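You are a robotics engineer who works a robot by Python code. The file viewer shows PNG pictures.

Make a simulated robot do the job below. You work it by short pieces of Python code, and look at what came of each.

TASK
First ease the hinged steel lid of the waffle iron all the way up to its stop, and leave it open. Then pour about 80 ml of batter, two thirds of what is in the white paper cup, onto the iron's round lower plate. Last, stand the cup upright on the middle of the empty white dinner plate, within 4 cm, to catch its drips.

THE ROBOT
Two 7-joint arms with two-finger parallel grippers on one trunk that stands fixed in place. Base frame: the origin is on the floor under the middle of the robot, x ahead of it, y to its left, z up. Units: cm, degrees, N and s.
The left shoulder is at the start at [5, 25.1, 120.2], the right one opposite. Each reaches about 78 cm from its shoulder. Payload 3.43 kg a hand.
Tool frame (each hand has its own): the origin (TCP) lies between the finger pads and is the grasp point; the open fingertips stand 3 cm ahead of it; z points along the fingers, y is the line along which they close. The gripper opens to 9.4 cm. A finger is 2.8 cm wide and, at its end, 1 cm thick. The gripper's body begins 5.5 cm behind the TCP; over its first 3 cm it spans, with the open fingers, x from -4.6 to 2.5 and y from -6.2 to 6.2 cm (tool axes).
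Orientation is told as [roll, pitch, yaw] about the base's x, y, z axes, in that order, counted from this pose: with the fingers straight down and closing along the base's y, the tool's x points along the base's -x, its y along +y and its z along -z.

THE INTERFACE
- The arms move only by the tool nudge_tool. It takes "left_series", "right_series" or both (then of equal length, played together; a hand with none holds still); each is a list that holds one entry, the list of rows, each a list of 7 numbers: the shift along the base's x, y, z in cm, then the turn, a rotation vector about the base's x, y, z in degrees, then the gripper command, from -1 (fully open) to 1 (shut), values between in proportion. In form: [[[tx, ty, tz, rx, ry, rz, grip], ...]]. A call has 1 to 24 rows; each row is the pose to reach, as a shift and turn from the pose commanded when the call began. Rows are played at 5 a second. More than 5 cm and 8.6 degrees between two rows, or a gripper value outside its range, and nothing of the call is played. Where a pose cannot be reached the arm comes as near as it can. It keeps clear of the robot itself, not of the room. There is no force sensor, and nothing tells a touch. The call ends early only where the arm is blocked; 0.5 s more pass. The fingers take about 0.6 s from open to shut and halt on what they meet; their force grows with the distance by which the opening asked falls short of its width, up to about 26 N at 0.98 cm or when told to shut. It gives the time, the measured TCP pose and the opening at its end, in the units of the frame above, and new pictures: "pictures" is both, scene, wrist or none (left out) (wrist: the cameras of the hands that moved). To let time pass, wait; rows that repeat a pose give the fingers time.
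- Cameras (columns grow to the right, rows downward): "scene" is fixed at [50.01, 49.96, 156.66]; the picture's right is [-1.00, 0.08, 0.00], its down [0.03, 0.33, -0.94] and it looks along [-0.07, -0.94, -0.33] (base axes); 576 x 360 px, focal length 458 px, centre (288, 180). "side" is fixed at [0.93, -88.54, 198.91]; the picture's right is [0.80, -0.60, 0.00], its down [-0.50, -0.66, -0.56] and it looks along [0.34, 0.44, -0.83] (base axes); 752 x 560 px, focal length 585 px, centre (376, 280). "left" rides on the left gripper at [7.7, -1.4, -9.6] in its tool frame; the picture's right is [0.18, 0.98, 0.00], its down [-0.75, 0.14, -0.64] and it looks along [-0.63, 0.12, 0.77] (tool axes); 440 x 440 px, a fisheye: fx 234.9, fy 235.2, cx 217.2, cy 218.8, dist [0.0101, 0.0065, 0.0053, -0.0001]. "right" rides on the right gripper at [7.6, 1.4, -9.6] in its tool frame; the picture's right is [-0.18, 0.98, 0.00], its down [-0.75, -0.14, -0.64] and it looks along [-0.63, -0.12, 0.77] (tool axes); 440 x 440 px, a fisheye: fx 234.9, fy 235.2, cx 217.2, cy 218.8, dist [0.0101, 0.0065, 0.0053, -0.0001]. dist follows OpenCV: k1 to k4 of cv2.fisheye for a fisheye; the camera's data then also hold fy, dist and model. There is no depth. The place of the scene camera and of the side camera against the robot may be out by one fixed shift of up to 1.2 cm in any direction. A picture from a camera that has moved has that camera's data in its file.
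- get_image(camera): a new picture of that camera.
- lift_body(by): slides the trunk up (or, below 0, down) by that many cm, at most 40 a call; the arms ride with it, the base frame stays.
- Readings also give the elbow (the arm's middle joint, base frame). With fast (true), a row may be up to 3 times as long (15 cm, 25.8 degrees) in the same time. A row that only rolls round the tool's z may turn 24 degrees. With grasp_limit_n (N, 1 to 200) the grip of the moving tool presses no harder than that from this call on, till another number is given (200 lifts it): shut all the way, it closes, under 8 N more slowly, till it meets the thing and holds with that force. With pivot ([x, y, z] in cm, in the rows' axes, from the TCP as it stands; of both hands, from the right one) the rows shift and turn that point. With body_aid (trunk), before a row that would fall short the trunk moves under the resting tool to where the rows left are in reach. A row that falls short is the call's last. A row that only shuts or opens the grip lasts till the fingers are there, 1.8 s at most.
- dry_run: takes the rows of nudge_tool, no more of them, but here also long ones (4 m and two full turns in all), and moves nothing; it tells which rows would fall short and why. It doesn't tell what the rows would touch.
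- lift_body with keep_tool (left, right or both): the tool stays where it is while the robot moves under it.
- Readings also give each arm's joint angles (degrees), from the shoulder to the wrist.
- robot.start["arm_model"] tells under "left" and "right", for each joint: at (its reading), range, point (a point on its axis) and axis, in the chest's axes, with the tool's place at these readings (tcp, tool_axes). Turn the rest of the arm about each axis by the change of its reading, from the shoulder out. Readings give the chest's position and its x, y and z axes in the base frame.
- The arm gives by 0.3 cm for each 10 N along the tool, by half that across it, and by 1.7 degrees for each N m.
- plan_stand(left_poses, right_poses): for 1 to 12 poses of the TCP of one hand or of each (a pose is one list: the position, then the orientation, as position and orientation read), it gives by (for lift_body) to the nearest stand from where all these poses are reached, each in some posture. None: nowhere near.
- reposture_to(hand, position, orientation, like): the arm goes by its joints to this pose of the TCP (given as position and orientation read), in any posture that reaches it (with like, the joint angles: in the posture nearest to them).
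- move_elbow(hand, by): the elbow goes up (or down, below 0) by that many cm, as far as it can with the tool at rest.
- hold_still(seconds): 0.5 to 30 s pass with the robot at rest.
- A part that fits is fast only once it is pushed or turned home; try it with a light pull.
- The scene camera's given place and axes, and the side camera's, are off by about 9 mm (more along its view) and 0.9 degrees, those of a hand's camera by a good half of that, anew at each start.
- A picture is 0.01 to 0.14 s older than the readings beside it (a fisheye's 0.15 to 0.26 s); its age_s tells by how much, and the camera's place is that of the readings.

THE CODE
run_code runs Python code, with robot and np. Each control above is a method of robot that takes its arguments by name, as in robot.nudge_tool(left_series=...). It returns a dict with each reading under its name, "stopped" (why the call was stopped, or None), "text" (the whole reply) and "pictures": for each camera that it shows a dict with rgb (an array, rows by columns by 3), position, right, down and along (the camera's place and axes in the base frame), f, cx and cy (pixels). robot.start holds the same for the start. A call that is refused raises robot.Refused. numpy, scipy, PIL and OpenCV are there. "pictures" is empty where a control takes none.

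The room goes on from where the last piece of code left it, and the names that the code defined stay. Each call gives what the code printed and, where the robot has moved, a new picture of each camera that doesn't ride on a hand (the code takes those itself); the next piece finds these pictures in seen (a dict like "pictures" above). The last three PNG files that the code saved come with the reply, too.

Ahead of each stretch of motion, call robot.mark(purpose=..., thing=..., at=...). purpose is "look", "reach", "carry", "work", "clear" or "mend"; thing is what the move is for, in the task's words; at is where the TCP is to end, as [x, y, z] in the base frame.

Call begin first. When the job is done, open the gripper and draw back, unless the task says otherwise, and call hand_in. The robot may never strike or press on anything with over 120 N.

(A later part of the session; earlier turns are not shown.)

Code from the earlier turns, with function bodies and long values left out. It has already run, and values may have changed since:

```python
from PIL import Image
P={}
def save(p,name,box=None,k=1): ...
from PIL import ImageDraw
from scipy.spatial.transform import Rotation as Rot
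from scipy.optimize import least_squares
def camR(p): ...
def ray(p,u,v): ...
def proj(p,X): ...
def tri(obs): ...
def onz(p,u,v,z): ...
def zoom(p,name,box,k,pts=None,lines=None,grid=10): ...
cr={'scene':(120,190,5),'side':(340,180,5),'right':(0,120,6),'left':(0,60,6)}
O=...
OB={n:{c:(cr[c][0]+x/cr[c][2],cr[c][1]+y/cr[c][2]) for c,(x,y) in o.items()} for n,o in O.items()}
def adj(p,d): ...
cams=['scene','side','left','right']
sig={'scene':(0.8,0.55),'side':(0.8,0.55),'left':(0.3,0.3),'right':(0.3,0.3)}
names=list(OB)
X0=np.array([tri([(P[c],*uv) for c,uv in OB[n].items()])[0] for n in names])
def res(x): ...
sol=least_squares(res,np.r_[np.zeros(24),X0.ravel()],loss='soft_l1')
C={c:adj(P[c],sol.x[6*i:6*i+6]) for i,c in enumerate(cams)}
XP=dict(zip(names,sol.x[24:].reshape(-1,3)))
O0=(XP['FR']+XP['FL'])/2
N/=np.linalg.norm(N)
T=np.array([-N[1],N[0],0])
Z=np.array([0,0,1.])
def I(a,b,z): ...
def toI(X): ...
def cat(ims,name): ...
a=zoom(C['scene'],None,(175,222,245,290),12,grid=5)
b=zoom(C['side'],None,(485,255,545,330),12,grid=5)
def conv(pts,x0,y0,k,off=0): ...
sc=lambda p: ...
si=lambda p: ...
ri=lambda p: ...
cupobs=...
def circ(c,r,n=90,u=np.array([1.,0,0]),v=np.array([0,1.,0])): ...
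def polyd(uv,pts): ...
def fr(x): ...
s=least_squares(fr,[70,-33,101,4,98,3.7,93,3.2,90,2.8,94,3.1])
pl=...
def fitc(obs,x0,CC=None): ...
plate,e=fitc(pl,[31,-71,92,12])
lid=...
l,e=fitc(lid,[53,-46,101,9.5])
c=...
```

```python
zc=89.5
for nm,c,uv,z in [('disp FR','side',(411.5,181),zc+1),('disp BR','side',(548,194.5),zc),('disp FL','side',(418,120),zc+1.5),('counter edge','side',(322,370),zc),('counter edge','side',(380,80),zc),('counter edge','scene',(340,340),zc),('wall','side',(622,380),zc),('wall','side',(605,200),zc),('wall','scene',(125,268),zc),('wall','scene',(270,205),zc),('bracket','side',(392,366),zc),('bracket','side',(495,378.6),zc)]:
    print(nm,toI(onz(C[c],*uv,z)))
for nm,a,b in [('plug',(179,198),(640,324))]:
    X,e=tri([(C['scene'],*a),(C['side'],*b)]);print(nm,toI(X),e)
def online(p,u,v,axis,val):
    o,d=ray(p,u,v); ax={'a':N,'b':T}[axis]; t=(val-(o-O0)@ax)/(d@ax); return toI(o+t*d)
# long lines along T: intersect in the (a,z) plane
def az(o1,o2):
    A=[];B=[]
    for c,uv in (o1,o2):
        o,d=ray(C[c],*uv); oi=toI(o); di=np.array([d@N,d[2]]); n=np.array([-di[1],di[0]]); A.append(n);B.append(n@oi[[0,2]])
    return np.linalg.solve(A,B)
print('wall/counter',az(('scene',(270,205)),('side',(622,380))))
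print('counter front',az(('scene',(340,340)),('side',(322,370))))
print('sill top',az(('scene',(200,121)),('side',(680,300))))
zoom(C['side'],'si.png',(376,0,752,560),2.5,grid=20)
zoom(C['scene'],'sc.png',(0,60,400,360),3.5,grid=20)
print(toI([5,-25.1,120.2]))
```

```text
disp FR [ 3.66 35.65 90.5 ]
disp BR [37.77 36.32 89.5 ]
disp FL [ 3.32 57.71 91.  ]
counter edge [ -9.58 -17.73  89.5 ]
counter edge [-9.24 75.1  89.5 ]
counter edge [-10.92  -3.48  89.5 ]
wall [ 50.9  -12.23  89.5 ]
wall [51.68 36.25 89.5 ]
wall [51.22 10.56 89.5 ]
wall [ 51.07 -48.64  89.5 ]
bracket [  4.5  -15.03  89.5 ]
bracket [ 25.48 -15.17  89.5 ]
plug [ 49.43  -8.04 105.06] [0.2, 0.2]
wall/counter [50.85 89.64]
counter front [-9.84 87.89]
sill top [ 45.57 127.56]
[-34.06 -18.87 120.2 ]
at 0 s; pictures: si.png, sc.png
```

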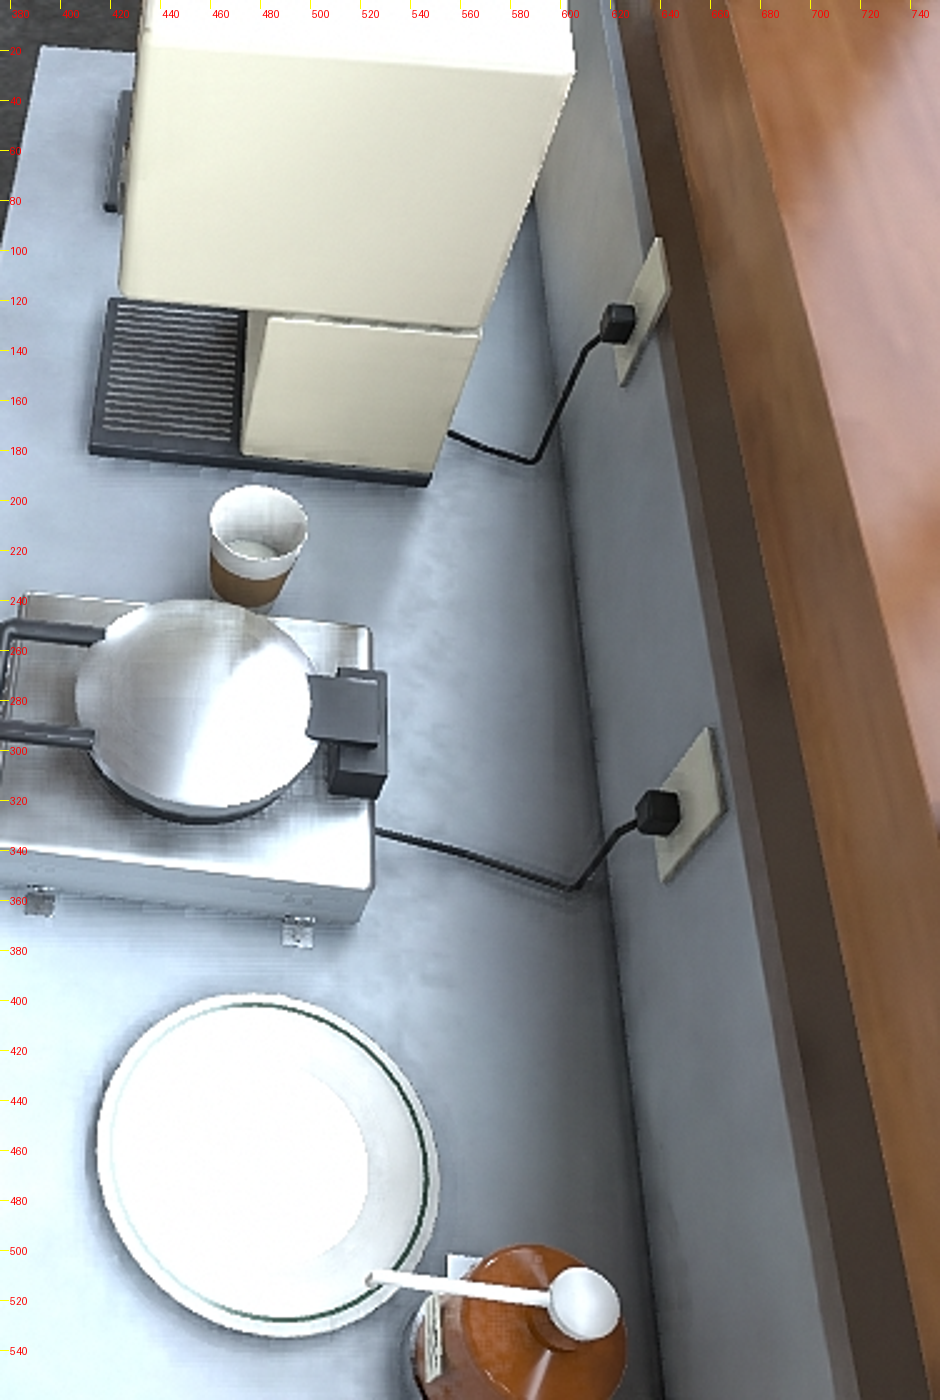

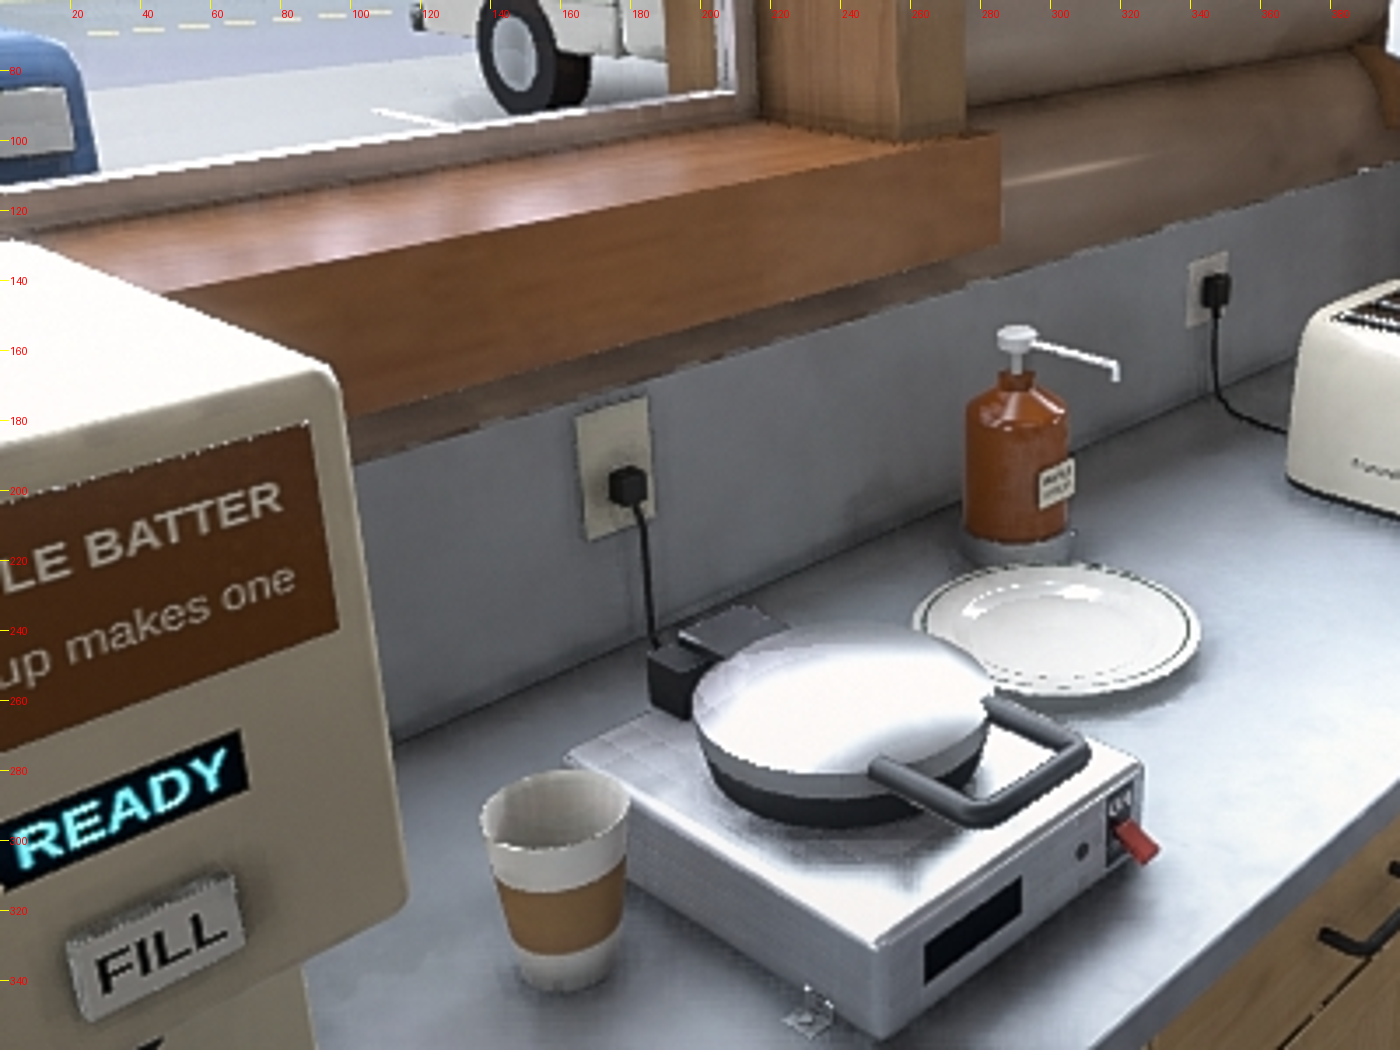

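```python
AM=robot.start['arm_model']['right']
q0=np.array(AM['at']);pts=np.array(AM['point']);axs=np.array(AM['axis']);axs/=np.linalg.norm(axs,axis=1)[:,None];rng=np.array(AM['range'])
TA=np.array(AM['tool_axes']).T
def fk(q,chest=np.array([0.13,0,120.22])):
    R=np.eye(3);t=np.zeros(3);J=[]
    for i in range(7):
        J.append(R@pts[i]+t+chest)
        Ri=Rot.from_rotvec(axs[i]*np.radians(q[i]-q0[i])).as_matrix()
        t=t+R@(pts[i]-Ri@pts[i]);R=R@Ri
    return R@np.array(AM['tcp'])+t+chest,R@TA,np.array(J)
R0=np.diag([-1.,1,-1])
def ori2R(o): return Rot.from_euler('xyz',o,degrees=True).as_matrix()@R0
def R2ori(R): return Rot.from_matrix(R@R0.T).as_euler('xyz',degrees=True)
def rot(ax,deg): return Rot.from_rotvec(np.array(ax,float)/np.linalg.norm(ax)*np.radians(deg)).as_matrix()
def toolR(yaw,pitch,roll):
    # yaw from N toward +T, pitch down, roll about tool z from 'camera up'
    h=rot(Z,yaw)@N; z=np.cos(np.radians(pitch))*h-np.sin(np.radians(pitch))*Z
    x=np.sin(np.radians(pitch))*h+np.cos(np.radians(pitch))*Z
    R=np.c_[x,np.cross(z,x),z]; return rot(z,roll)@R
def ik(p,R,qi,chest=np.array([0.13,0,120.22]),w=0.002):
    def f(q):
        P_,R_,J=fk(q,chest)
        return np.r_[P_-p,np.degrees(Rot.from_matrix(R_@R.T).as_rotvec())*0.3,w*(q-qi)]
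    s=least_squares(f,np.clip(qi,rng[:,0]+.01,rng[:,1]-.01),bounds=(rng[:,0],rng[:,1]))
    return s.x,np.linalg.norm(s.fun[:6])
rs=np.random.RandomState(0)
def sols(p,R,n=25,chest=np.array([0.13,0,120.22])):
    out=[]
    for i in range(n):
        q,e=ik(p,R,rs.uniform(rng[:,0],rng[:,1]),chest,w=1e-4)
        if e<0.1: out.append(q)
    return sorted(out,key=lambda q:fk(q,chest)[2][3][2])
for nm,p,R in [('handle+90',I(-0.75,0,101.25),toolR(0,25,90)),('handle-90',I(-0.75,0,101.25),toolR(0,25,-90)),('cup',I(19.8,20.1,96),toolR(5,25,0))]:
    print(nm,R2ori(R))
    for q in sols(p,R,14): print('  ',q.round(0),toI(fk(q)[2][3]))
print(robot.dry_run.__doc__)
```

```text
handle+90 [-65.     0.    45.14]
   [  1.  -1.  -4. 133. -44. -83. -57.] [-32.38 -16.54  90.52]
   [  2. -23.   6. 133. -49. -66. -74.] [-40.02  -8.69  92.81]
   [  2. -23.   6. 133. -49. -66. -74.] [-40.02  -8.69  92.81]
   [  7.  27. -19. 133. 148. 101. 145.] [-21.13 -24.18  93.83]
   [  20.   46.  -38.  133.  -17. -110.  -13.] [-13.11 -27.08 100.57]
   [  26.   51.  -45.  133.  -12. -112.   -7.] [-11.23 -27.33 102.89]
   [  40.   57.  -61.  133.   -4. -113.    5.] [ -8.4  -27.16 107.32]
   [  86.   58. -112.  133. -164.  111. -149.] [ -4.66 -24.02 118.17]
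   [  86.   58. -112.  133. -164.  111. -149.] [ -4.66 -24.02 118.17]
handle-90 [  65.      0.   -134.86]
   [  1.  -2.  -4. 133. -45. -82. 122.] [-32.88 -16.09  90.53]
   [  2.   7.  -8. 133. 139.  88. -51.] [-29.23 -19.07  90.77]
   [  6.  22. -17. 133. -34. -98. 141.] [-23.04 -23.14  92.8 ]
   [  2. -23.   6. 133. 131.  66. -74.] [-40.02  -8.69  92.81]
   [  2. -23.   6. 133. 131.  66. -74.] [-40.02  -8.69  92.81]
   [ 22.  47. -39. 133. 164. 110. -12.] [-12.61 -27.17 101.15]
   [  25.   50.  -44.  133.  -13. -111.  172.] [-11.5  -27.3  102.54]
   [  46.   58.  -67.  133.   -1. -113. -172.] [ -7.68 -26.96 108.71]
   [ -58.  147.   24.  133.   38.  -94. -116.] [ -7.03 -13.9  132.09]
cup [ -0.    65.   140.14]
   [ 49.   5. -13.  50. 141.  56.  61.] [-15.61  -3.68 102.19]
   [ 56.  17. -46.  50. 164.  63.  75.] [-11.16  -6.72 105.24]
   [  75.   24.  -95.   50. -164.   63.   97.] [ -7.63  -6.93 112.73]
   [  75.   24.  -95.   50. -164.   63.   97.] [ -7.63  -6.93 112.73]
   [ 83. -23. 116.  50. -15.  13.  97.] [-21.28   7.9  116.13]
   [ 83. -23. 116.  50. -15.  13.  97.] [-21.28   7.9  116.13]
   [ 86. -22. 123.  50. -31.  15. 107.] [-20.68   7.75 117.12]
   [  93.   13. -147.   50. -130.   51.  118.] [ -9.16  -2.21 120.18]
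   [  93.   13. -147.   50.   50.  -51.  -62.] [ -9.16  -2.21 120.18]
None
at 0 s; pictures: none, as the robot has not moved
```

```python
cmdP=np.array(robot.start['right_position'],float);cmdR=ori2R(robot.start['right_orientation'])
def rows(poses,P0=None,R0_=None):
    P0=cmdP if P0 is None else P0; R0_=cmdR if R0_ is None else R0_
    return [[*map(float,p-P0),*map(float,np.degrees(Rot.from_matrix(R@R0_.T).as_rotvec())),float(g)] for p,R,g in poses]
H=np.array([28.5,100.6]); HB=np.array([-0.73,101.25])
def bar(th,b=0):
    d=HB-H;t=np.radians(th); return I(H[0]+d[0]*np.cos(t)+d[1]*np.sin(t),b,H[1]-d[0]*np.sin(t)+d[1]*np.cos(t))
print(toI(bar(0)),toI(bar(90)),toI(bar(110)))
for roll in (90,-90):
  for p0 in (25,45):
    ps=[(I(-7,0,106),toolR(0,p0,roll),-1),(bar(0),toolR(0,p0,roll),-1)]+[(bar(t),toolR(0,p0*(1-t/110),roll),1) for t in (20,40,60,80,100,110)]
    r=robot.dry_run(right_series=[rows(ps)]); print(roll,p0,r['text'])
print(r.keys())
```

```text
[ -0.73  -0.   101.25] [ 29.15  -0.   129.83] [ 39.11   0.   127.84]
90 25 right hand would fall short: row 1, 2, 8 (row 1: joint 4 at its end (1 is at the shoulder); short by 10.3 cm and 22.0 degrees; another posture of the arm reaches the last pose; with body_aid the robot looks for a place from which the rows are in reach)
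90 45 right hand would fall short: row 8 (row 8: joint 1, 2, 7 at its end (1 is at the shoulder); short by 0.3 cm and 0.0 degrees; another posture of the arm reaches the last pose; with body_aid the robot looks for a place from which the rows are in reach)
-90 25 right hand would fall short: row 1, 2, 3, 4, 8 (row 1: joint 4 at its end (1 is at the shoulder); short by 19.0 cm and 71.0 degrees; another posture of the arm reaches the last pose; with body_aid the robot looks for a place from which the rows are in reach)
-90 45 right hand would fall short: row 1, 2, 8 (row 1: joint 4 at its end (1 is at the shoulder); short by 13.4 cm and 49.0 degrees; another posture of the arm reaches the last pose; with body_aid the robot looks for a place from which the rows are in reach)
dict_keys(['stopped', 'text', 'right hand would fall short', 'pictures'])
at 0 s; pictures: scene, side
```

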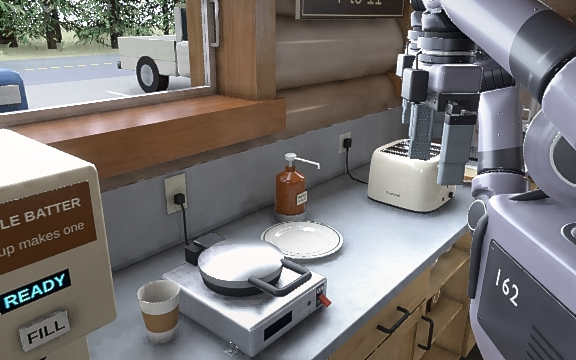

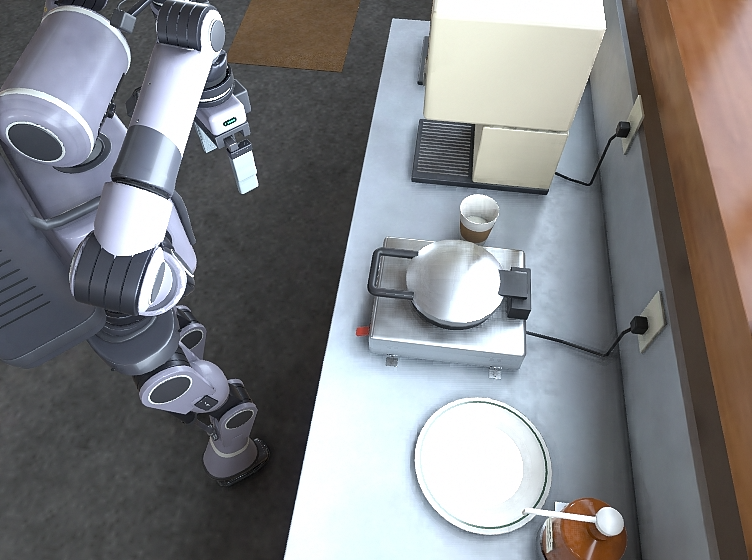

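```python
def wrap(a): return (a+180)%360-180
def elbow_for(p,R,sw,chest):
    S=np.array([5,-25.11,0])+chest; W=p-19.0*R[:,2]; d=W-S; L=np.linalg.norm(d); u=d/L
    return S,W,u
def swivel(q,chest=np.array([0.13,0,120.22])):
    P_,R_,J=fk(q,chest);S=J[1];E=J[3];W=J[5];u=(W-S)/np.linalg.norm(W-S)
    dn=-Z-(-Z@u)*u;dn/=np.linalg.norm(dn);o=np.cross(dn,u)
    e=E-S; return np.degrees(np.arctan2(e@o,e@dn))
def iks(p,R,sw,qi,chest=np.array([0.13,0,120.22])):
    def f(q):
        P_,R_,J=fk(q,chest)
        return np.r_[P_-p,np.degrees(Rot.from_matrix(R_@R.T).as_rotvec())*0.3,0.1*wrap(swivel(q,chest)-sw)]
    s=least_squares(f,qi); return wrap(s.x),np.linalg.norm(s.fun)
print('start swivel',swivel(q0), swivel(np.array([40,57,-61,133,-4,-113,5.])))
key=[('pre45',I(-6,0,106.5),toolR(0,45,90)),('h45',bar(0),toolR(0,45,90)),('h30',bar(0),toolR(0,30,90)),('50',bar(50),toolR(0,25,90)),('100',bar(100),toolR(0,5,90)),('110',bar(110),toolR(0,0,90)),('cup',I(19.8,20.1,96),toolR(5,25,0)),('pour',I(15,6,107),rot(N,70)@toolR(5,25,0)),('plate',I(23.3,-32.9,97),toolR(-10,25,0))]
for nm,p,R in key:
    print(nm)
    qi=np.array([40,40,-50,90,0,-60,0.])
    for sw in (0,30,60,90,120,150):
        q,e=iks(p,R,sw*np.sign(swivel(np.array([40,57,-61,133,-4,-113,5.]))),qi);qi=q
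        print('   ',sw,q.round(0),round(e,2),toI(fk(q)[2][3]).round(0))
```

```text
start swivel 127.02203255074473 72.84476622725565
pre45
    0 [  21.   -3.   -7.  140.  -41. -122.  -73.] 0.0 [-26.  -9.  93.]
    30 [  28.   24.  -20.  140.  -11. -135.  -40.] 0.0 [-16. -17.  97.]
    60 [  45.   48.  -42.  140.   26. -131.   -1.] 0.0 [ -8. -23. 107.]
    90 [  89.   60.  -90.  140.   50. -113.   26.] 0.0 [ -5. -25. 120.]
    120 [ 134.   48. -138.  140.   63.  -90.   42.] 0.0 [ -7. -23. 133.]
    150 [ 151.   24. -160.  140.   69.  -63.   54.] 0.0 [-15. -16. 143.]
h45
    0 [  15.    0.    1.  131.  -31. -107.  -66.] 0.0 [-27. -12.  92.]
    30 [  17.   27.  -13.  131.   -8. -117.  -38.] 0.0 [-18. -21.  95.]
    60 [  32.   52.  -36.  131.   17. -115.   -7.] 0.0 [-10. -27. 105.]
    90 [  78.   65.  -89.  131.   37. -102.   18.] 0.0 [ -6. -27. 117.]
    120 [ 125.   52. -144.  131.   50.  -83.   39.] 0.0 [ -6. -23. 130.]
    150 [ 139.   28. -167.  131.   56.  -60.   56.] 0.0 [-11. -15. 139.]
h30
    0 [  5.  -0.  -3. 133. -40. -89. -60.] 0.0 [-31. -15.  91.]
    30 [  10.   26.  -18.  133.  -26. -105.  -37.] 0.0 [-20. -23.  94.]
    60 [  27.   50.  -41.  133.   -6. -112.   -8.] 0.0 [-11. -27. 103.]
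    90 [  72.   62.  -92.  133.   16. -110.   21.] 0.0 [ -5. -26. 115.]
    120 [ 114.   48. -141.  133.   34.  -98.   47.] 0.0 [ -5. -20. 127.]
    150 [ 130.   24. -164.  133.   45.  -80.   69.] 0.0 [-10. -11. 136.]
50
    0 [  52.    8.    6.  115.  -32. -105.  -83.] 0.0 [-14.  -5. 104.]
    30 [  53.   33.  -11.  115.   -8. -114.  -57.] 0.0 [ -8. -15. 107.]
    60 [  68.   55.  -38.  115.   19. -112.  -30.] 0.0 [ -5. -24. 115.]
    90 [116.  66. -98. 115.  40. -99.  -7.] 0.0 [ -6. -28. 126.]
    120 [ 156.   51. -149.  115.   56.  -80.   11.] 0.0 [-11. -28. 137.]
    150 [ 166.   27. -173.  115.   67.  -57.   24.] 0.0 [-19. -22. 145.]
100
    0 [ 73.  23.   7.  55. -28. -48. -68.] 0.0 [ -7.  -8. 114.]
    30 [ 75.  36. -21.  55. -12. -53. -52.] 0.0 [ -5. -14. 116.]
    60 [ 86.  47. -55.  55.   4. -54. -34.] 0.0 [ -4. -18. 120.]
    90 [106.  50. -97.  55.  20. -51. -17.] 0.0 [ -5. -20. 126.]
    120 [ 124.   44. -137.   55.   36.  -45.   -1.] 0.0 [ -6. -19. 131.]
    150 [ 132.   32. -169.   55.   50.  -35.   15.] 0.0 [ -9. -15. 136.]
110
    0 [ 83.  26.   3.  28. -43. -29. -51.] 0.0 [ -6.  -9. 119.]
    30 [ 85.  33. -27.  28. -24. -33. -39.] 0.0 [ -5. -12. 120.]
    60 [ 91.  38. -60.  28.  -6. -35. -26.] 0.0 [ -5. -13. 121.]
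    90 [100.  39. -94.  28.  13. -34. -13.] 0.0 [ -5. -14. 124.]
    120 [ 108.   37. -129.   28.   31.  -32.   -0.] 0.0 [ -5. -14. 127.]
    150 [ 113.   31. -161.   28.   50.  -27.   11.] 0.0 [ -6. -12. 129.]
cup
    0 [  48.   -1.   -1.   50.  -49.  -52. -125.] 0.0 [-17.  -2. 102.]
    30 [  51.   11.  -28.   50.  -28.  -60. -113.] 0.0 [-13.  -5. 103.]
    60 [ 60.  20. -58.  50.  -8. -64. -99.] 0.0 [-10.  -7. 107.]
    90 [ 73.  24. -90.  50.  13. -63. -85.] 0.0 [ -8.  -7. 112.]
    120 [  86.   20. -122.   50.   34.  -58.  -71.] 0.0 [ -8.  -5. 117.]
    150 [  94.   11. -152.   50.   54.  -49.  -60.] 0.0 [-10.  -2. 121.]
pour
    0 [  18.    6.   16.  108.   -4.  -41. -107.] 0.0 [-24. -13.  93.]
    30 [ 15.  29.  -1. 108. -13. -45. -71.] 0.0 [-18. -23.  96.]
    60 [ 22.  52. -24. 108. -18. -51. -39.] 0.0 [-12. -29. 103.]
    90 [ 59.  68. -76. 108. -17. -59. -10.] 0.0 [ -7. -30. 114.]
    120 [ 112.   60. -142.  108.  -12.  -65.   16.] 0.0 [ -5. -26. 125.]
    150 [ 126.   38. -171.  108.   -5.  -69.   43.] 0.0 [ -7. -17. 132.]
plate
    0 [-166.  157. -122.   89.    6.  -51.  174.] 0.0 [-20. -23.  94.]
    30 [ 175.  144. -135.   89.    9.  -48. -158.] 0.0 [-21. -32.  97.]
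    60 [ 157.  128. -144.   89.   10.  -44. -129.] 0.0 [-21. -40. 103.]
    90 [ 133.  111. -145.   89.    8.  -41.  -98.] 0.0 [-18. -43. 112.]
    120 [ 58.  99. -93.  89.   3. -39. -64.] 0.0 [-14. -41. 121.]
    150 [-24. 110. -35.  89.  -3. -39. -30.] 0.0 [-10. -35. 128.]
at 0 s; pictures: none, as the robot has not moved
```

```python
def showpath(qa,qb,n=11):
    pa=fk(qa)[0];pb=fk(qb)[0];u=(pb-pa)/np.linalg.norm(pb-pa)
    for t in np.linspace(0,1,n):
        q=qa+(qb-qa)*t;P_,R_,J=fk(q);d=P_-pa
        print(round(t,1),'tcp',P_.round(0),toI(P_).round(0),'off',round(np.linalg.norm(d-(d@u)*u)),'W',J[5].round(0),'E',J[3].round(0),'z',R_[:,2].round(1))
for pitch,dist,sw in ((35,6,100),(30,5,120)):
    R=toolR(0,pitch,90);p=bar(0)-dist*R[:,2]
    q,e=iks(p,R,sw,np.array([85,62,-90,135,35,-105,22.]));print(q,e,toI(p));showpath(q0,q)
```

```text
[  98.61   55.51 -111.53  141.36   39.22 -113.23   36.46] 1.4160107350056058e-09 [ -5.64  -0.   104.69]
0.0 tcp [ 22. -27. 140.] [-21.  -8. 140.] off 0 W [ 22. -27. 159.] E [  1. -41. 145.] z [-0.  0. -1.]
0.1 tcp [ 26. -27. 139.] [-18.  -5. 139.] off 4 W [ 22. -35. 156.] E [ -1. -45. 141.] z [ 0.2  0.4 -0.9]
0.2 tcp [ 31. -29. 140.] [-13.  -3. 140.] off 9 W [ 22. -42. 150.] E [ -2. -49. 137.] z [ 0.4  0.7 -0.5]
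0.3 tcp [ 36. -32. 141.] [ -7.  -2. 141.] off 14 W [ 24. -46. 144.] E [ -2. -51. 132.] z [ 0.6  0.8 -0.2]
0.4 tcp [ 41. -36. 140.] [ -1.  -1. 140.] off 19 W [ 26. -48. 137.] E [ -0. -53. 128.] z [0.8 0.6 0.1]
0.5 tcp [ 46. -38. 135.] [  4.   1. 135.] off 22 W [ 29. -46. 131.] E [  3. -55. 124.] z [0.9 0.4 0.2]
0.6 tcp [ 50. -38. 128.] [  7.   4. 128.] off 22 W [ 31. -41. 126.] E [  6. -55. 121.] z [1.  0.2 0.1]
0.7 tcp [ 51. -35. 119.] [  5.   7. 119.] off 18 W [ 33. -36. 122.] E [ 11. -54. 119.] z [ 1.   0.  -0.2]
0.8 tcp [ 49. -31. 111.] [  1.   8. 111.] off 12 W [ 32. -30. 120.] E [ 15. -53. 119.] z [ 0.9 -0.1 -0.4]
0.9 tcp [ 44. -30. 106.] [ -3.   5. 106.] off 6 W [ 30. -24. 118.] E [ 20. -51. 120.] z [ 0.7 -0.3 -0.6]
1.0 tcp [ 38. -32. 105.] [ -6.  -0. 105.] off 0 W [ 27. -21. 116.] E [ 23. -49. 122.] z [ 0.6 -0.6 -0.6]
[ 117.22   43.39 -138.13  140.48   42.43 -104.7    53.26] 6.554542484219234e-12 [ -5.06  -0.   103.75]
0.0 tcp [ 22. -27. 140.] [-21.  -8. 140.] off 0 W [ 22. -27. 159.] E [  1. -41. 145.] z [-0.  0. -1.]
0.1 tcp [ 26. -28. 139.] [-17.  -7. 139.] off 4 W [ 21. -37. 155.] E [ -2. -46. 141.] z [ 0.2  0.5 -0.9]
0.2 tcp [ 30. -31. 139.] [-12.  -5. 139.] off 8 W [ 22. -45. 149.] E [ -3. -50. 135.] z [ 0.4  0.7 -0.5]
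0.3 tcp [ 36. -34. 139.] [ -6.  -3. 139.] off 14 W [ 24. -49. 141.] E [ -2. -52. 130.] z [ 0.6  0.8 -0.1]
0.4 tcp [ 42. -36. 137.] [ -1.  -1. 137.] off 18 W [ 28. -48. 134.] E [  1. -54. 125.] z [0.7 0.7 0.2]
0.5 tcp [ 47. -35. 132.] [  3.   4. 132.] off 20 W [ 31. -45. 128.] E [  5. -55. 122.] z [0.8 0.5 0.2]
0.6 tcp [ 51. -31. 124.] [  3.   9. 124.] off 20 W [ 34. -38. 123.] E [ 10. -55. 120.] z [0.9 0.4 0. ]
0.7 tcp [ 52. -26. 115.] [ -0.  14. 115.] off 18 W [ 34. -31. 120.] E [ 15. -53. 120.] z [ 0.9  0.3 -0.2]
0.8 tcp [ 49. -23. 107.] [ -5.  13. 107.] off 14 W [ 33. -25. 118.] E [ 20. -51. 121.] z [ 0.8  0.1 -0.5]
0.9 tcp [ 44. -26. 103.] [ -6.   8. 103.] off 8 W [ 30. -22. 115.] E [ 24. -48. 125.] z [ 0.7 -0.2 -0.7]
1.0 tcp [ 39. -32. 104.] [ -5.  -0. 104.] off 0 W [ 27. -21. 113.] E [ 26. -45. 129.] z [ 0.6 -0.6 -0.5]
at 0 s; pictures: none, as the robot has not moved
```

```python
for pitch,pp,sw in ((38,I(-4,2,110),100),(35,I(-3.5,1.5,110),100)):
    R=toolR(0,pitch,90);p=pp
    q,e=iks(p,R,sw,np.array([85,62,-90,135,35,-105,22.]));print(q,e,toI(p));showpath(q0,q)
for pitch,d in ((30,6),(30,4),(30,0),(33,5)):
    R=toolR(0,pitch,90);p=bar(0)-d*R[:,2]
    for sw in (90,105,120): print(pitch,d,sw,iks(p,R,sw,q)[0])
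```

```text
[ 108.68   55.4  -106.58  136.     52.22 -109.99   28.52] 3.545310542889456e-09 [ -4.   2. 110.]
0.0 tcp [ 22. -27. 140.] [-21.  -8. 140.] off 0 W [ 22. -27. 159.] E [  1. -41. 145.] z [-0.  0. -1.]
0.1 tcp [ 25. -27. 140.] [-18.  -6. 140.] off 3 W [ 21. -35. 156.] E [ -2. -45. 141.] z [ 0.2  0.4 -0.9]
0.2 tcp [ 29. -28. 142.] [-14.  -4. 142.] off 8 W [ 21. -42. 152.] E [ -3. -49. 137.] z [ 0.5  0.7 -0.5]
0.3 tcp [ 34. -32. 145.] [ -9.  -3. 145.] off 14 W [ 22. -47. 146.] E [ -3. -51. 132.] z [ 0.6  0.8 -0.1]
0.4 tcp [ 39. -36. 145.] [ -2.  -3. 145.] off 19 W [ 25. -48. 140.] E [ -1. -53. 127.] z [0.7 0.6 0.3]
0.5 tcp [ 44. -39. 141.] [  4.  -2. 141.] off 23 W [ 28. -47. 134.] E [  2. -55. 124.] z [0.9 0.4 0.4]
0.6 tcp [ 49. -39. 135.] [  7.   2. 135.] off 22 W [ 31. -43. 130.] E [  6. -55. 121.] z [1.  0.2 0.2]
0.7 tcp [ 52. -36. 126.] [  7.   6. 126.] off 19 W [ 33. -37. 127.] E [ 11. -54. 120.] z [ 1.   0.1 -0.1]
0.8 tcp [ 51. -32. 118.] [  3.   9. 118.] off 13 W [ 33. -31. 125.] E [ 16. -53. 121.] z [ 0.9 -0.  -0.4]
0.9 tcp [ 47. -30. 112.] [ -1.   7. 112.] off 6 W [ 32. -25. 124.] E [ 20. -51. 122.] z [ 0.8 -0.2 -0.6]
1.0 tcp [ 41. -32. 110.] [ -4.   2. 110.] off 0 W [ 30. -21. 122.] E [ 23. -49. 126.] z [ 0.6 -0.6 -0.6]
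[ 107.82   56.24 -107.53  137.06   47.96 -111.19   28.29] 1.4561719339319347e-09 [ -3.5   1.5 110. ]
0.0 tcp [ 22. -27. 140.] [-21.  -8. 140.] off 0 W [ 22. -27. 159.] E [  1. -41. 145.] z [-0.  0. -1.]
0.1 tcp [ 26. -27. 140.] [-18.  -6. 140.] off 3 W [ 21. -35. 156.] E [ -2. -45. 141.] z [ 0.2  0.4 -0.9]
0.2 tcp [ 30. -28. 142.] [-14.  -4. 142.] off 8 W [ 21. -42. 152.] E [ -3. -49. 137.] z [ 0.5  0.7 -0.5]
0.3 tcp [ 34. -32. 144.] [ -9.  -3. 144.] off 14 W [ 22. -47. 146.] E [ -3. -51. 132.] z [ 0.6  0.8 -0.1]
0.4 tcp [ 39. -36. 144.] [ -2.  -3. 144.] off 19 W [ 25. -48. 140.] E [ -1. -53. 128.] z [0.7 0.6 0.2]
0.5 tcp [ 44. -39. 141.] [  4.  -1. 141.] off 22 W [ 28. -47. 134.] E [  2. -55. 124.] z [0.9 0.4 0.3]
0.6 tcp [ 49. -39. 134.] [  7.   2. 134.] off 22 W [ 31. -43. 130.] E [  6. -55. 121.] z [1.  0.2 0.2]
0.7 tcp [ 52. -36. 126.] [  7.   6. 126.] off 18 W [ 33. -37. 127.] E [ 11. -54. 120.] z [ 1.   0.  -0.1]
0.8 tcp [ 51. -32. 118.] [  3.   8. 118.] off 12 W [ 33. -31. 125.] E [ 15. -53. 120.] z [ 0.9 -0.1 -0.4]
0.9 tcp [ 47. -31. 112.] [ -1.   7. 112.] off 6 W [ 32. -25. 123.] E [ 19. -51. 122.] z [ 0.8 -0.3 -0.6]
1.0 tcp [ 41. -32. 110.] [ -4.   1. 110.] off 0 W [ 30. -21. 121.] E [ 23. -49. 125.] z [ 0.6 -0.6 -0.6]
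30 6 90 [  79.58   55.43  -96.64  141.74   24.72 -122.58   28.73]
30 6 105 [ 101.78   50.96 -120.01  141.74   35.98 -115.3    42.88]
30 6 120 [ 117.66   42.19 -137.12  141.74   44.5  -106.     54.59]
30 4 90 [  77.11   57.94  -95.69  139.16   21.41 -118.26   25.92]
30 4 105 [ 100.55   53.5  -120.94  139.16   32.11 -111.82   39.95]
30 4 120 [ 116.74   44.53 -139.02  139.16   40.49 -103.37   51.99]
30 0 90 [  71.64   61.56  -92.5   133.29   16.39 -109.84   21.49]
30 0 105 [  97.39   57.53 -121.24  133.29   25.98 -104.78   35.12]
30 0 120 [ 114.35   48.5  -141.29  133.29   33.92  -97.79   47.44]
33 5 90 [  79.86   57.93  -94.79  140.34   27.62 -118.29   26.85]
33 5 105 [ 103.55   53.68 -120.14  140.34   37.68 -110.56   40.07]
33 5 120 [ 120.05   44.8  -138.36  140.35   45.29 -101.07   51.19]
at 0 s; pictures: none, as the robot has not moved
```

```python
R=toolR(0,35,90);p=I(-3.8,1,110)
q,e=iks(p,R,110,np.array([108,56,-107,137,48,-111,28.]));print(q)
robot.mark(purpose='reach',thing='handle of the waffle iron lid',at=[float(x) for x in bar(0)])
r=robot.reposture_to(hand='right',position=[float(x) for x in p],orientation=[float(x) for x in R2ori(R)],like=[float(x) for x in q])
print(r['text'])
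cmdP=p.copy();cmdR=R.copy()
def meas(r): return np.array(r['right_position'],float),ori2R(r['right_orientation'])
def report(r):
    p,R=meas(r); print('t',r['clock'],'stopped',r['stopped'],'tcpI',toI(p),'err',p-cmdP,'rot err',np.degrees(Rot.from_matrix(R@cmdR.T).as_rotvec()),'grip',r['right_grip_width'],'q',r['right_joint angles'],'elbowI',toI(r['right_elbow']),'chest',r.get('chest position'))
report(r)
def snap(c='right'):
    rr=robot.get_image(camera=c); return rr['pictures'][c]
W1=snap(); W1pose=meas(r)
zoom(W1,'r.png',(0,0,440,440),3,pts=[XP[n] for n in ['hR','hL','rR','rL','FR','FL','BL','BR','sw','blkBL','armBL','armBR']],grid=20)
```

```text
[ 122.66   52.88 -123.61  138.32   53.3  -104.23   35.03]
clock: 5.5
left_position: [27.33, -5.26, 139.95]
left_orientation: [-0.1, 0.0, -0.1]
left_grip_width: 9.37
left_joint angles: [148.4, -7.5, -87.5, 54.6, -35.6, 114.6, -103.7]
left_elbow: [20.13, 19.29, 145.28]
right_position: [40.46, -32.42, 109.99]
right_orientation: [-55.0, 0.0, 44.9]
right_grip_width: 9.38
right_joint angles: [117.5, 54.3, -118.7, 137.9, 51.2, -106.7, 33.3]
right_elbow: [22.05, -48.08, 128.25]
trunk travel left (down, up): [-41.7, 1.4]
chest position: [0.07, -0.06, 120.53]
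chest axes: [[1.0, 0.0, -0.0001], [0.0, 1.0, -0.0002], [0.0001, 0.0002, 1.0]]
t 5.5 stopped None tcpI [ -3.76   0.95 109.99] err [-0.01 -0.06 -0.01] rot err [ 0.   -0.   -0.24] grip 9.38 q [117.5, 54.3, -118.7, 137.9, 51.2, -106.7, 33.3] elbowI [ -5.76 -23.13 128.25] chest [0.07, -0.06, 120.53]
at 6 s; pictures: scene, side, r.png
```

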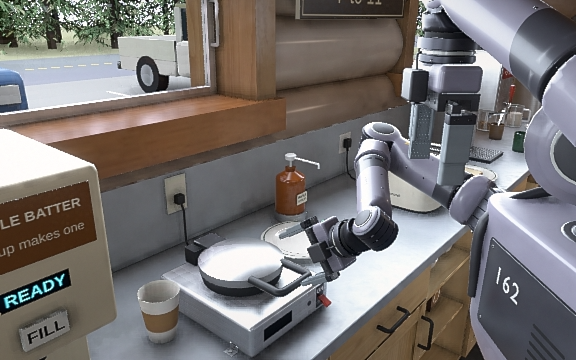

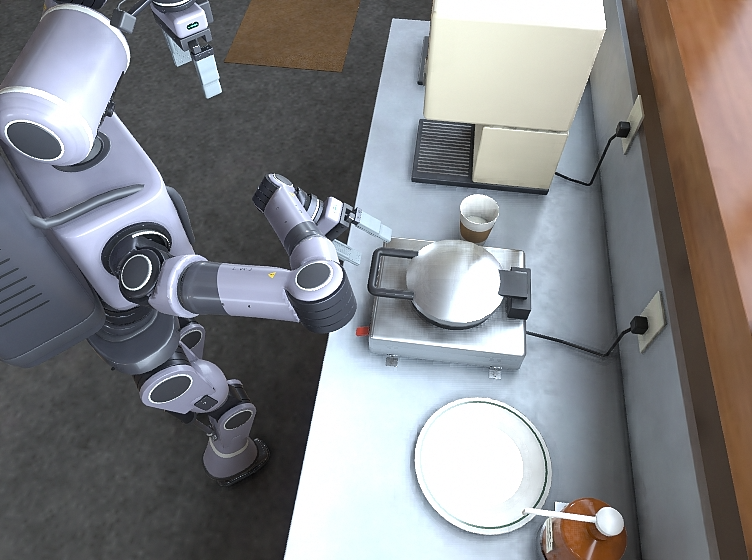

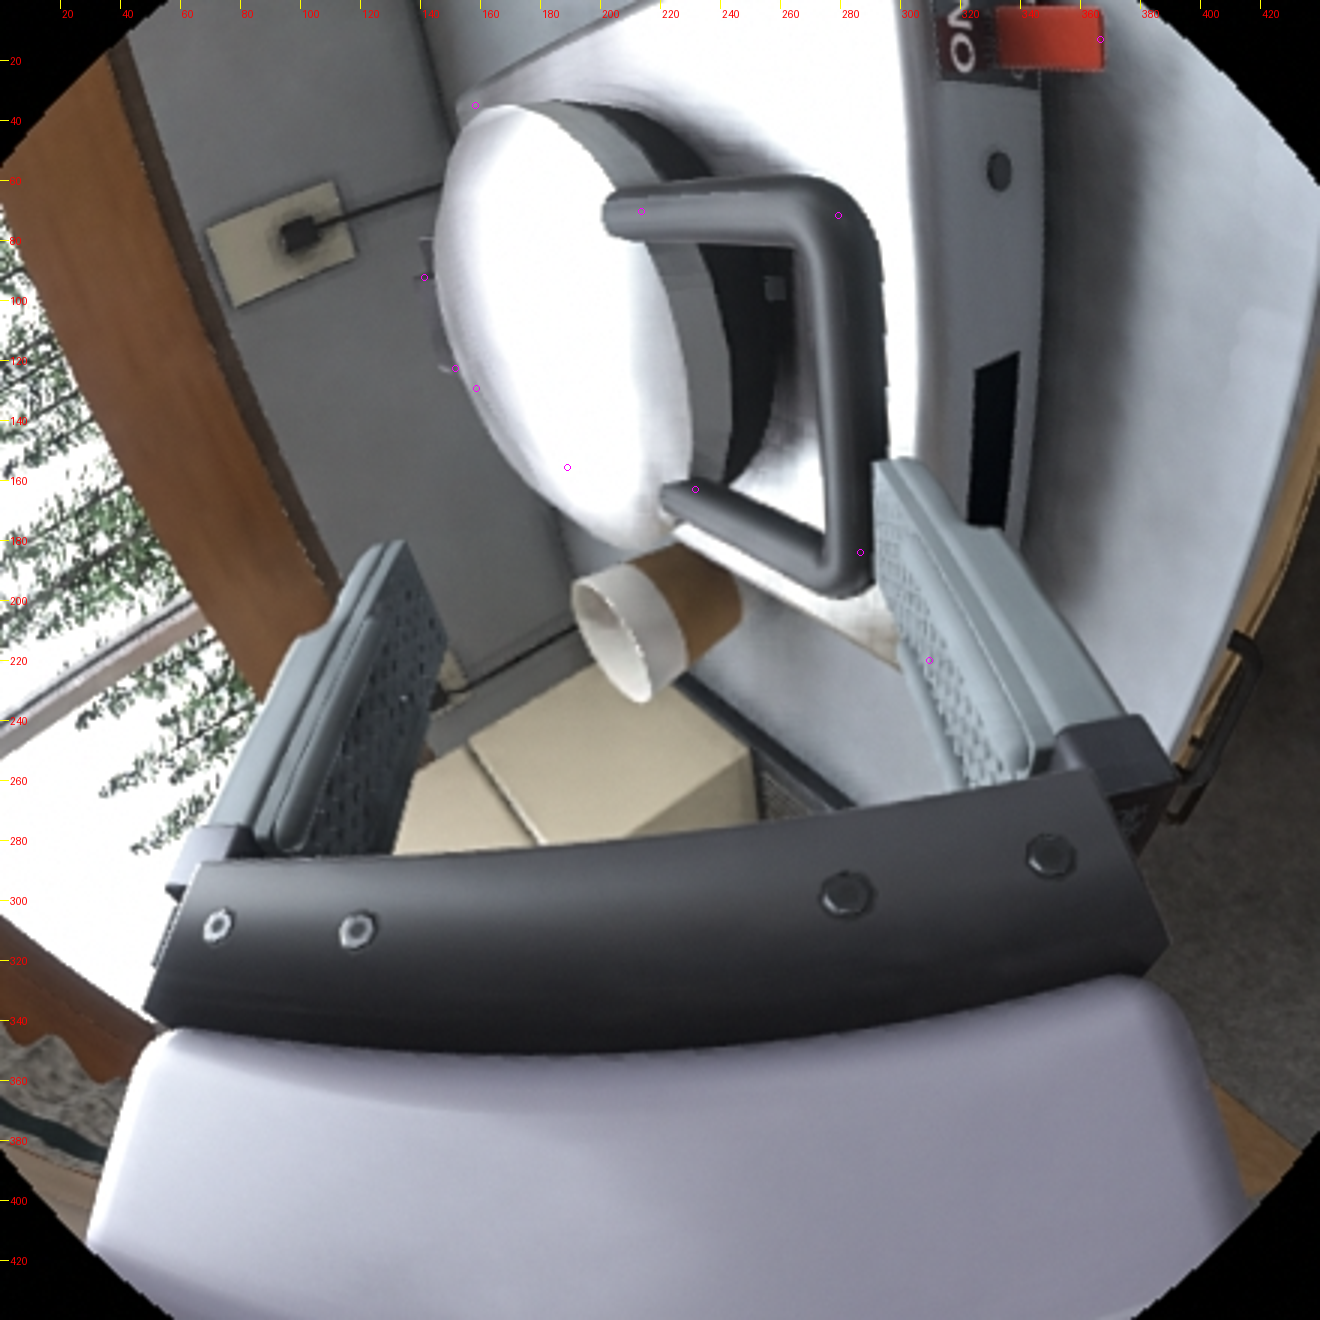

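```python
S1={c:seen[c] for c in ('scene','side')}
def withcal(p,c):
    q=dict(C[c]);q['rgb']=p['rgb'];return q
pp,RR=W1pose
def tl(pts,pose): return pose[0]+np.atleast_2d(pts)@pose[1].T
def fingerlines(pose,w):
    L=[]
    for s in (1,-1):
        y=s*w/2
        L.append((tl([[1.4,y,-3],[1.4,y,3],[-1.4,y,3],[-1.4,y,-3]],pose),(255,0,0)))
        L.append((tl([[1.4,y,3],[1.4,y+s,3],[-1.4,y+s,3],[-1.4,y,3]],pose),(0,255,0)))
    return L
a=zoom(withcal(S1['scene'],'scene'),None,(270,205,350,285),10,lines=fingerlines(W1pose,9.38),grid=5)
b=zoom(withcal(S1['side'],'side'),None,(325,195,405,275),10,lines=fingerlines(W1pose,9.38),grid=5)
cat([a,b],'f.png')
zoom(W1,'r.png',(60,20,400,300),4,lines=fingerlines(W1pose,9.38),grid=20)
```

```text
at 6 s; pictures: f.png, r.png
```

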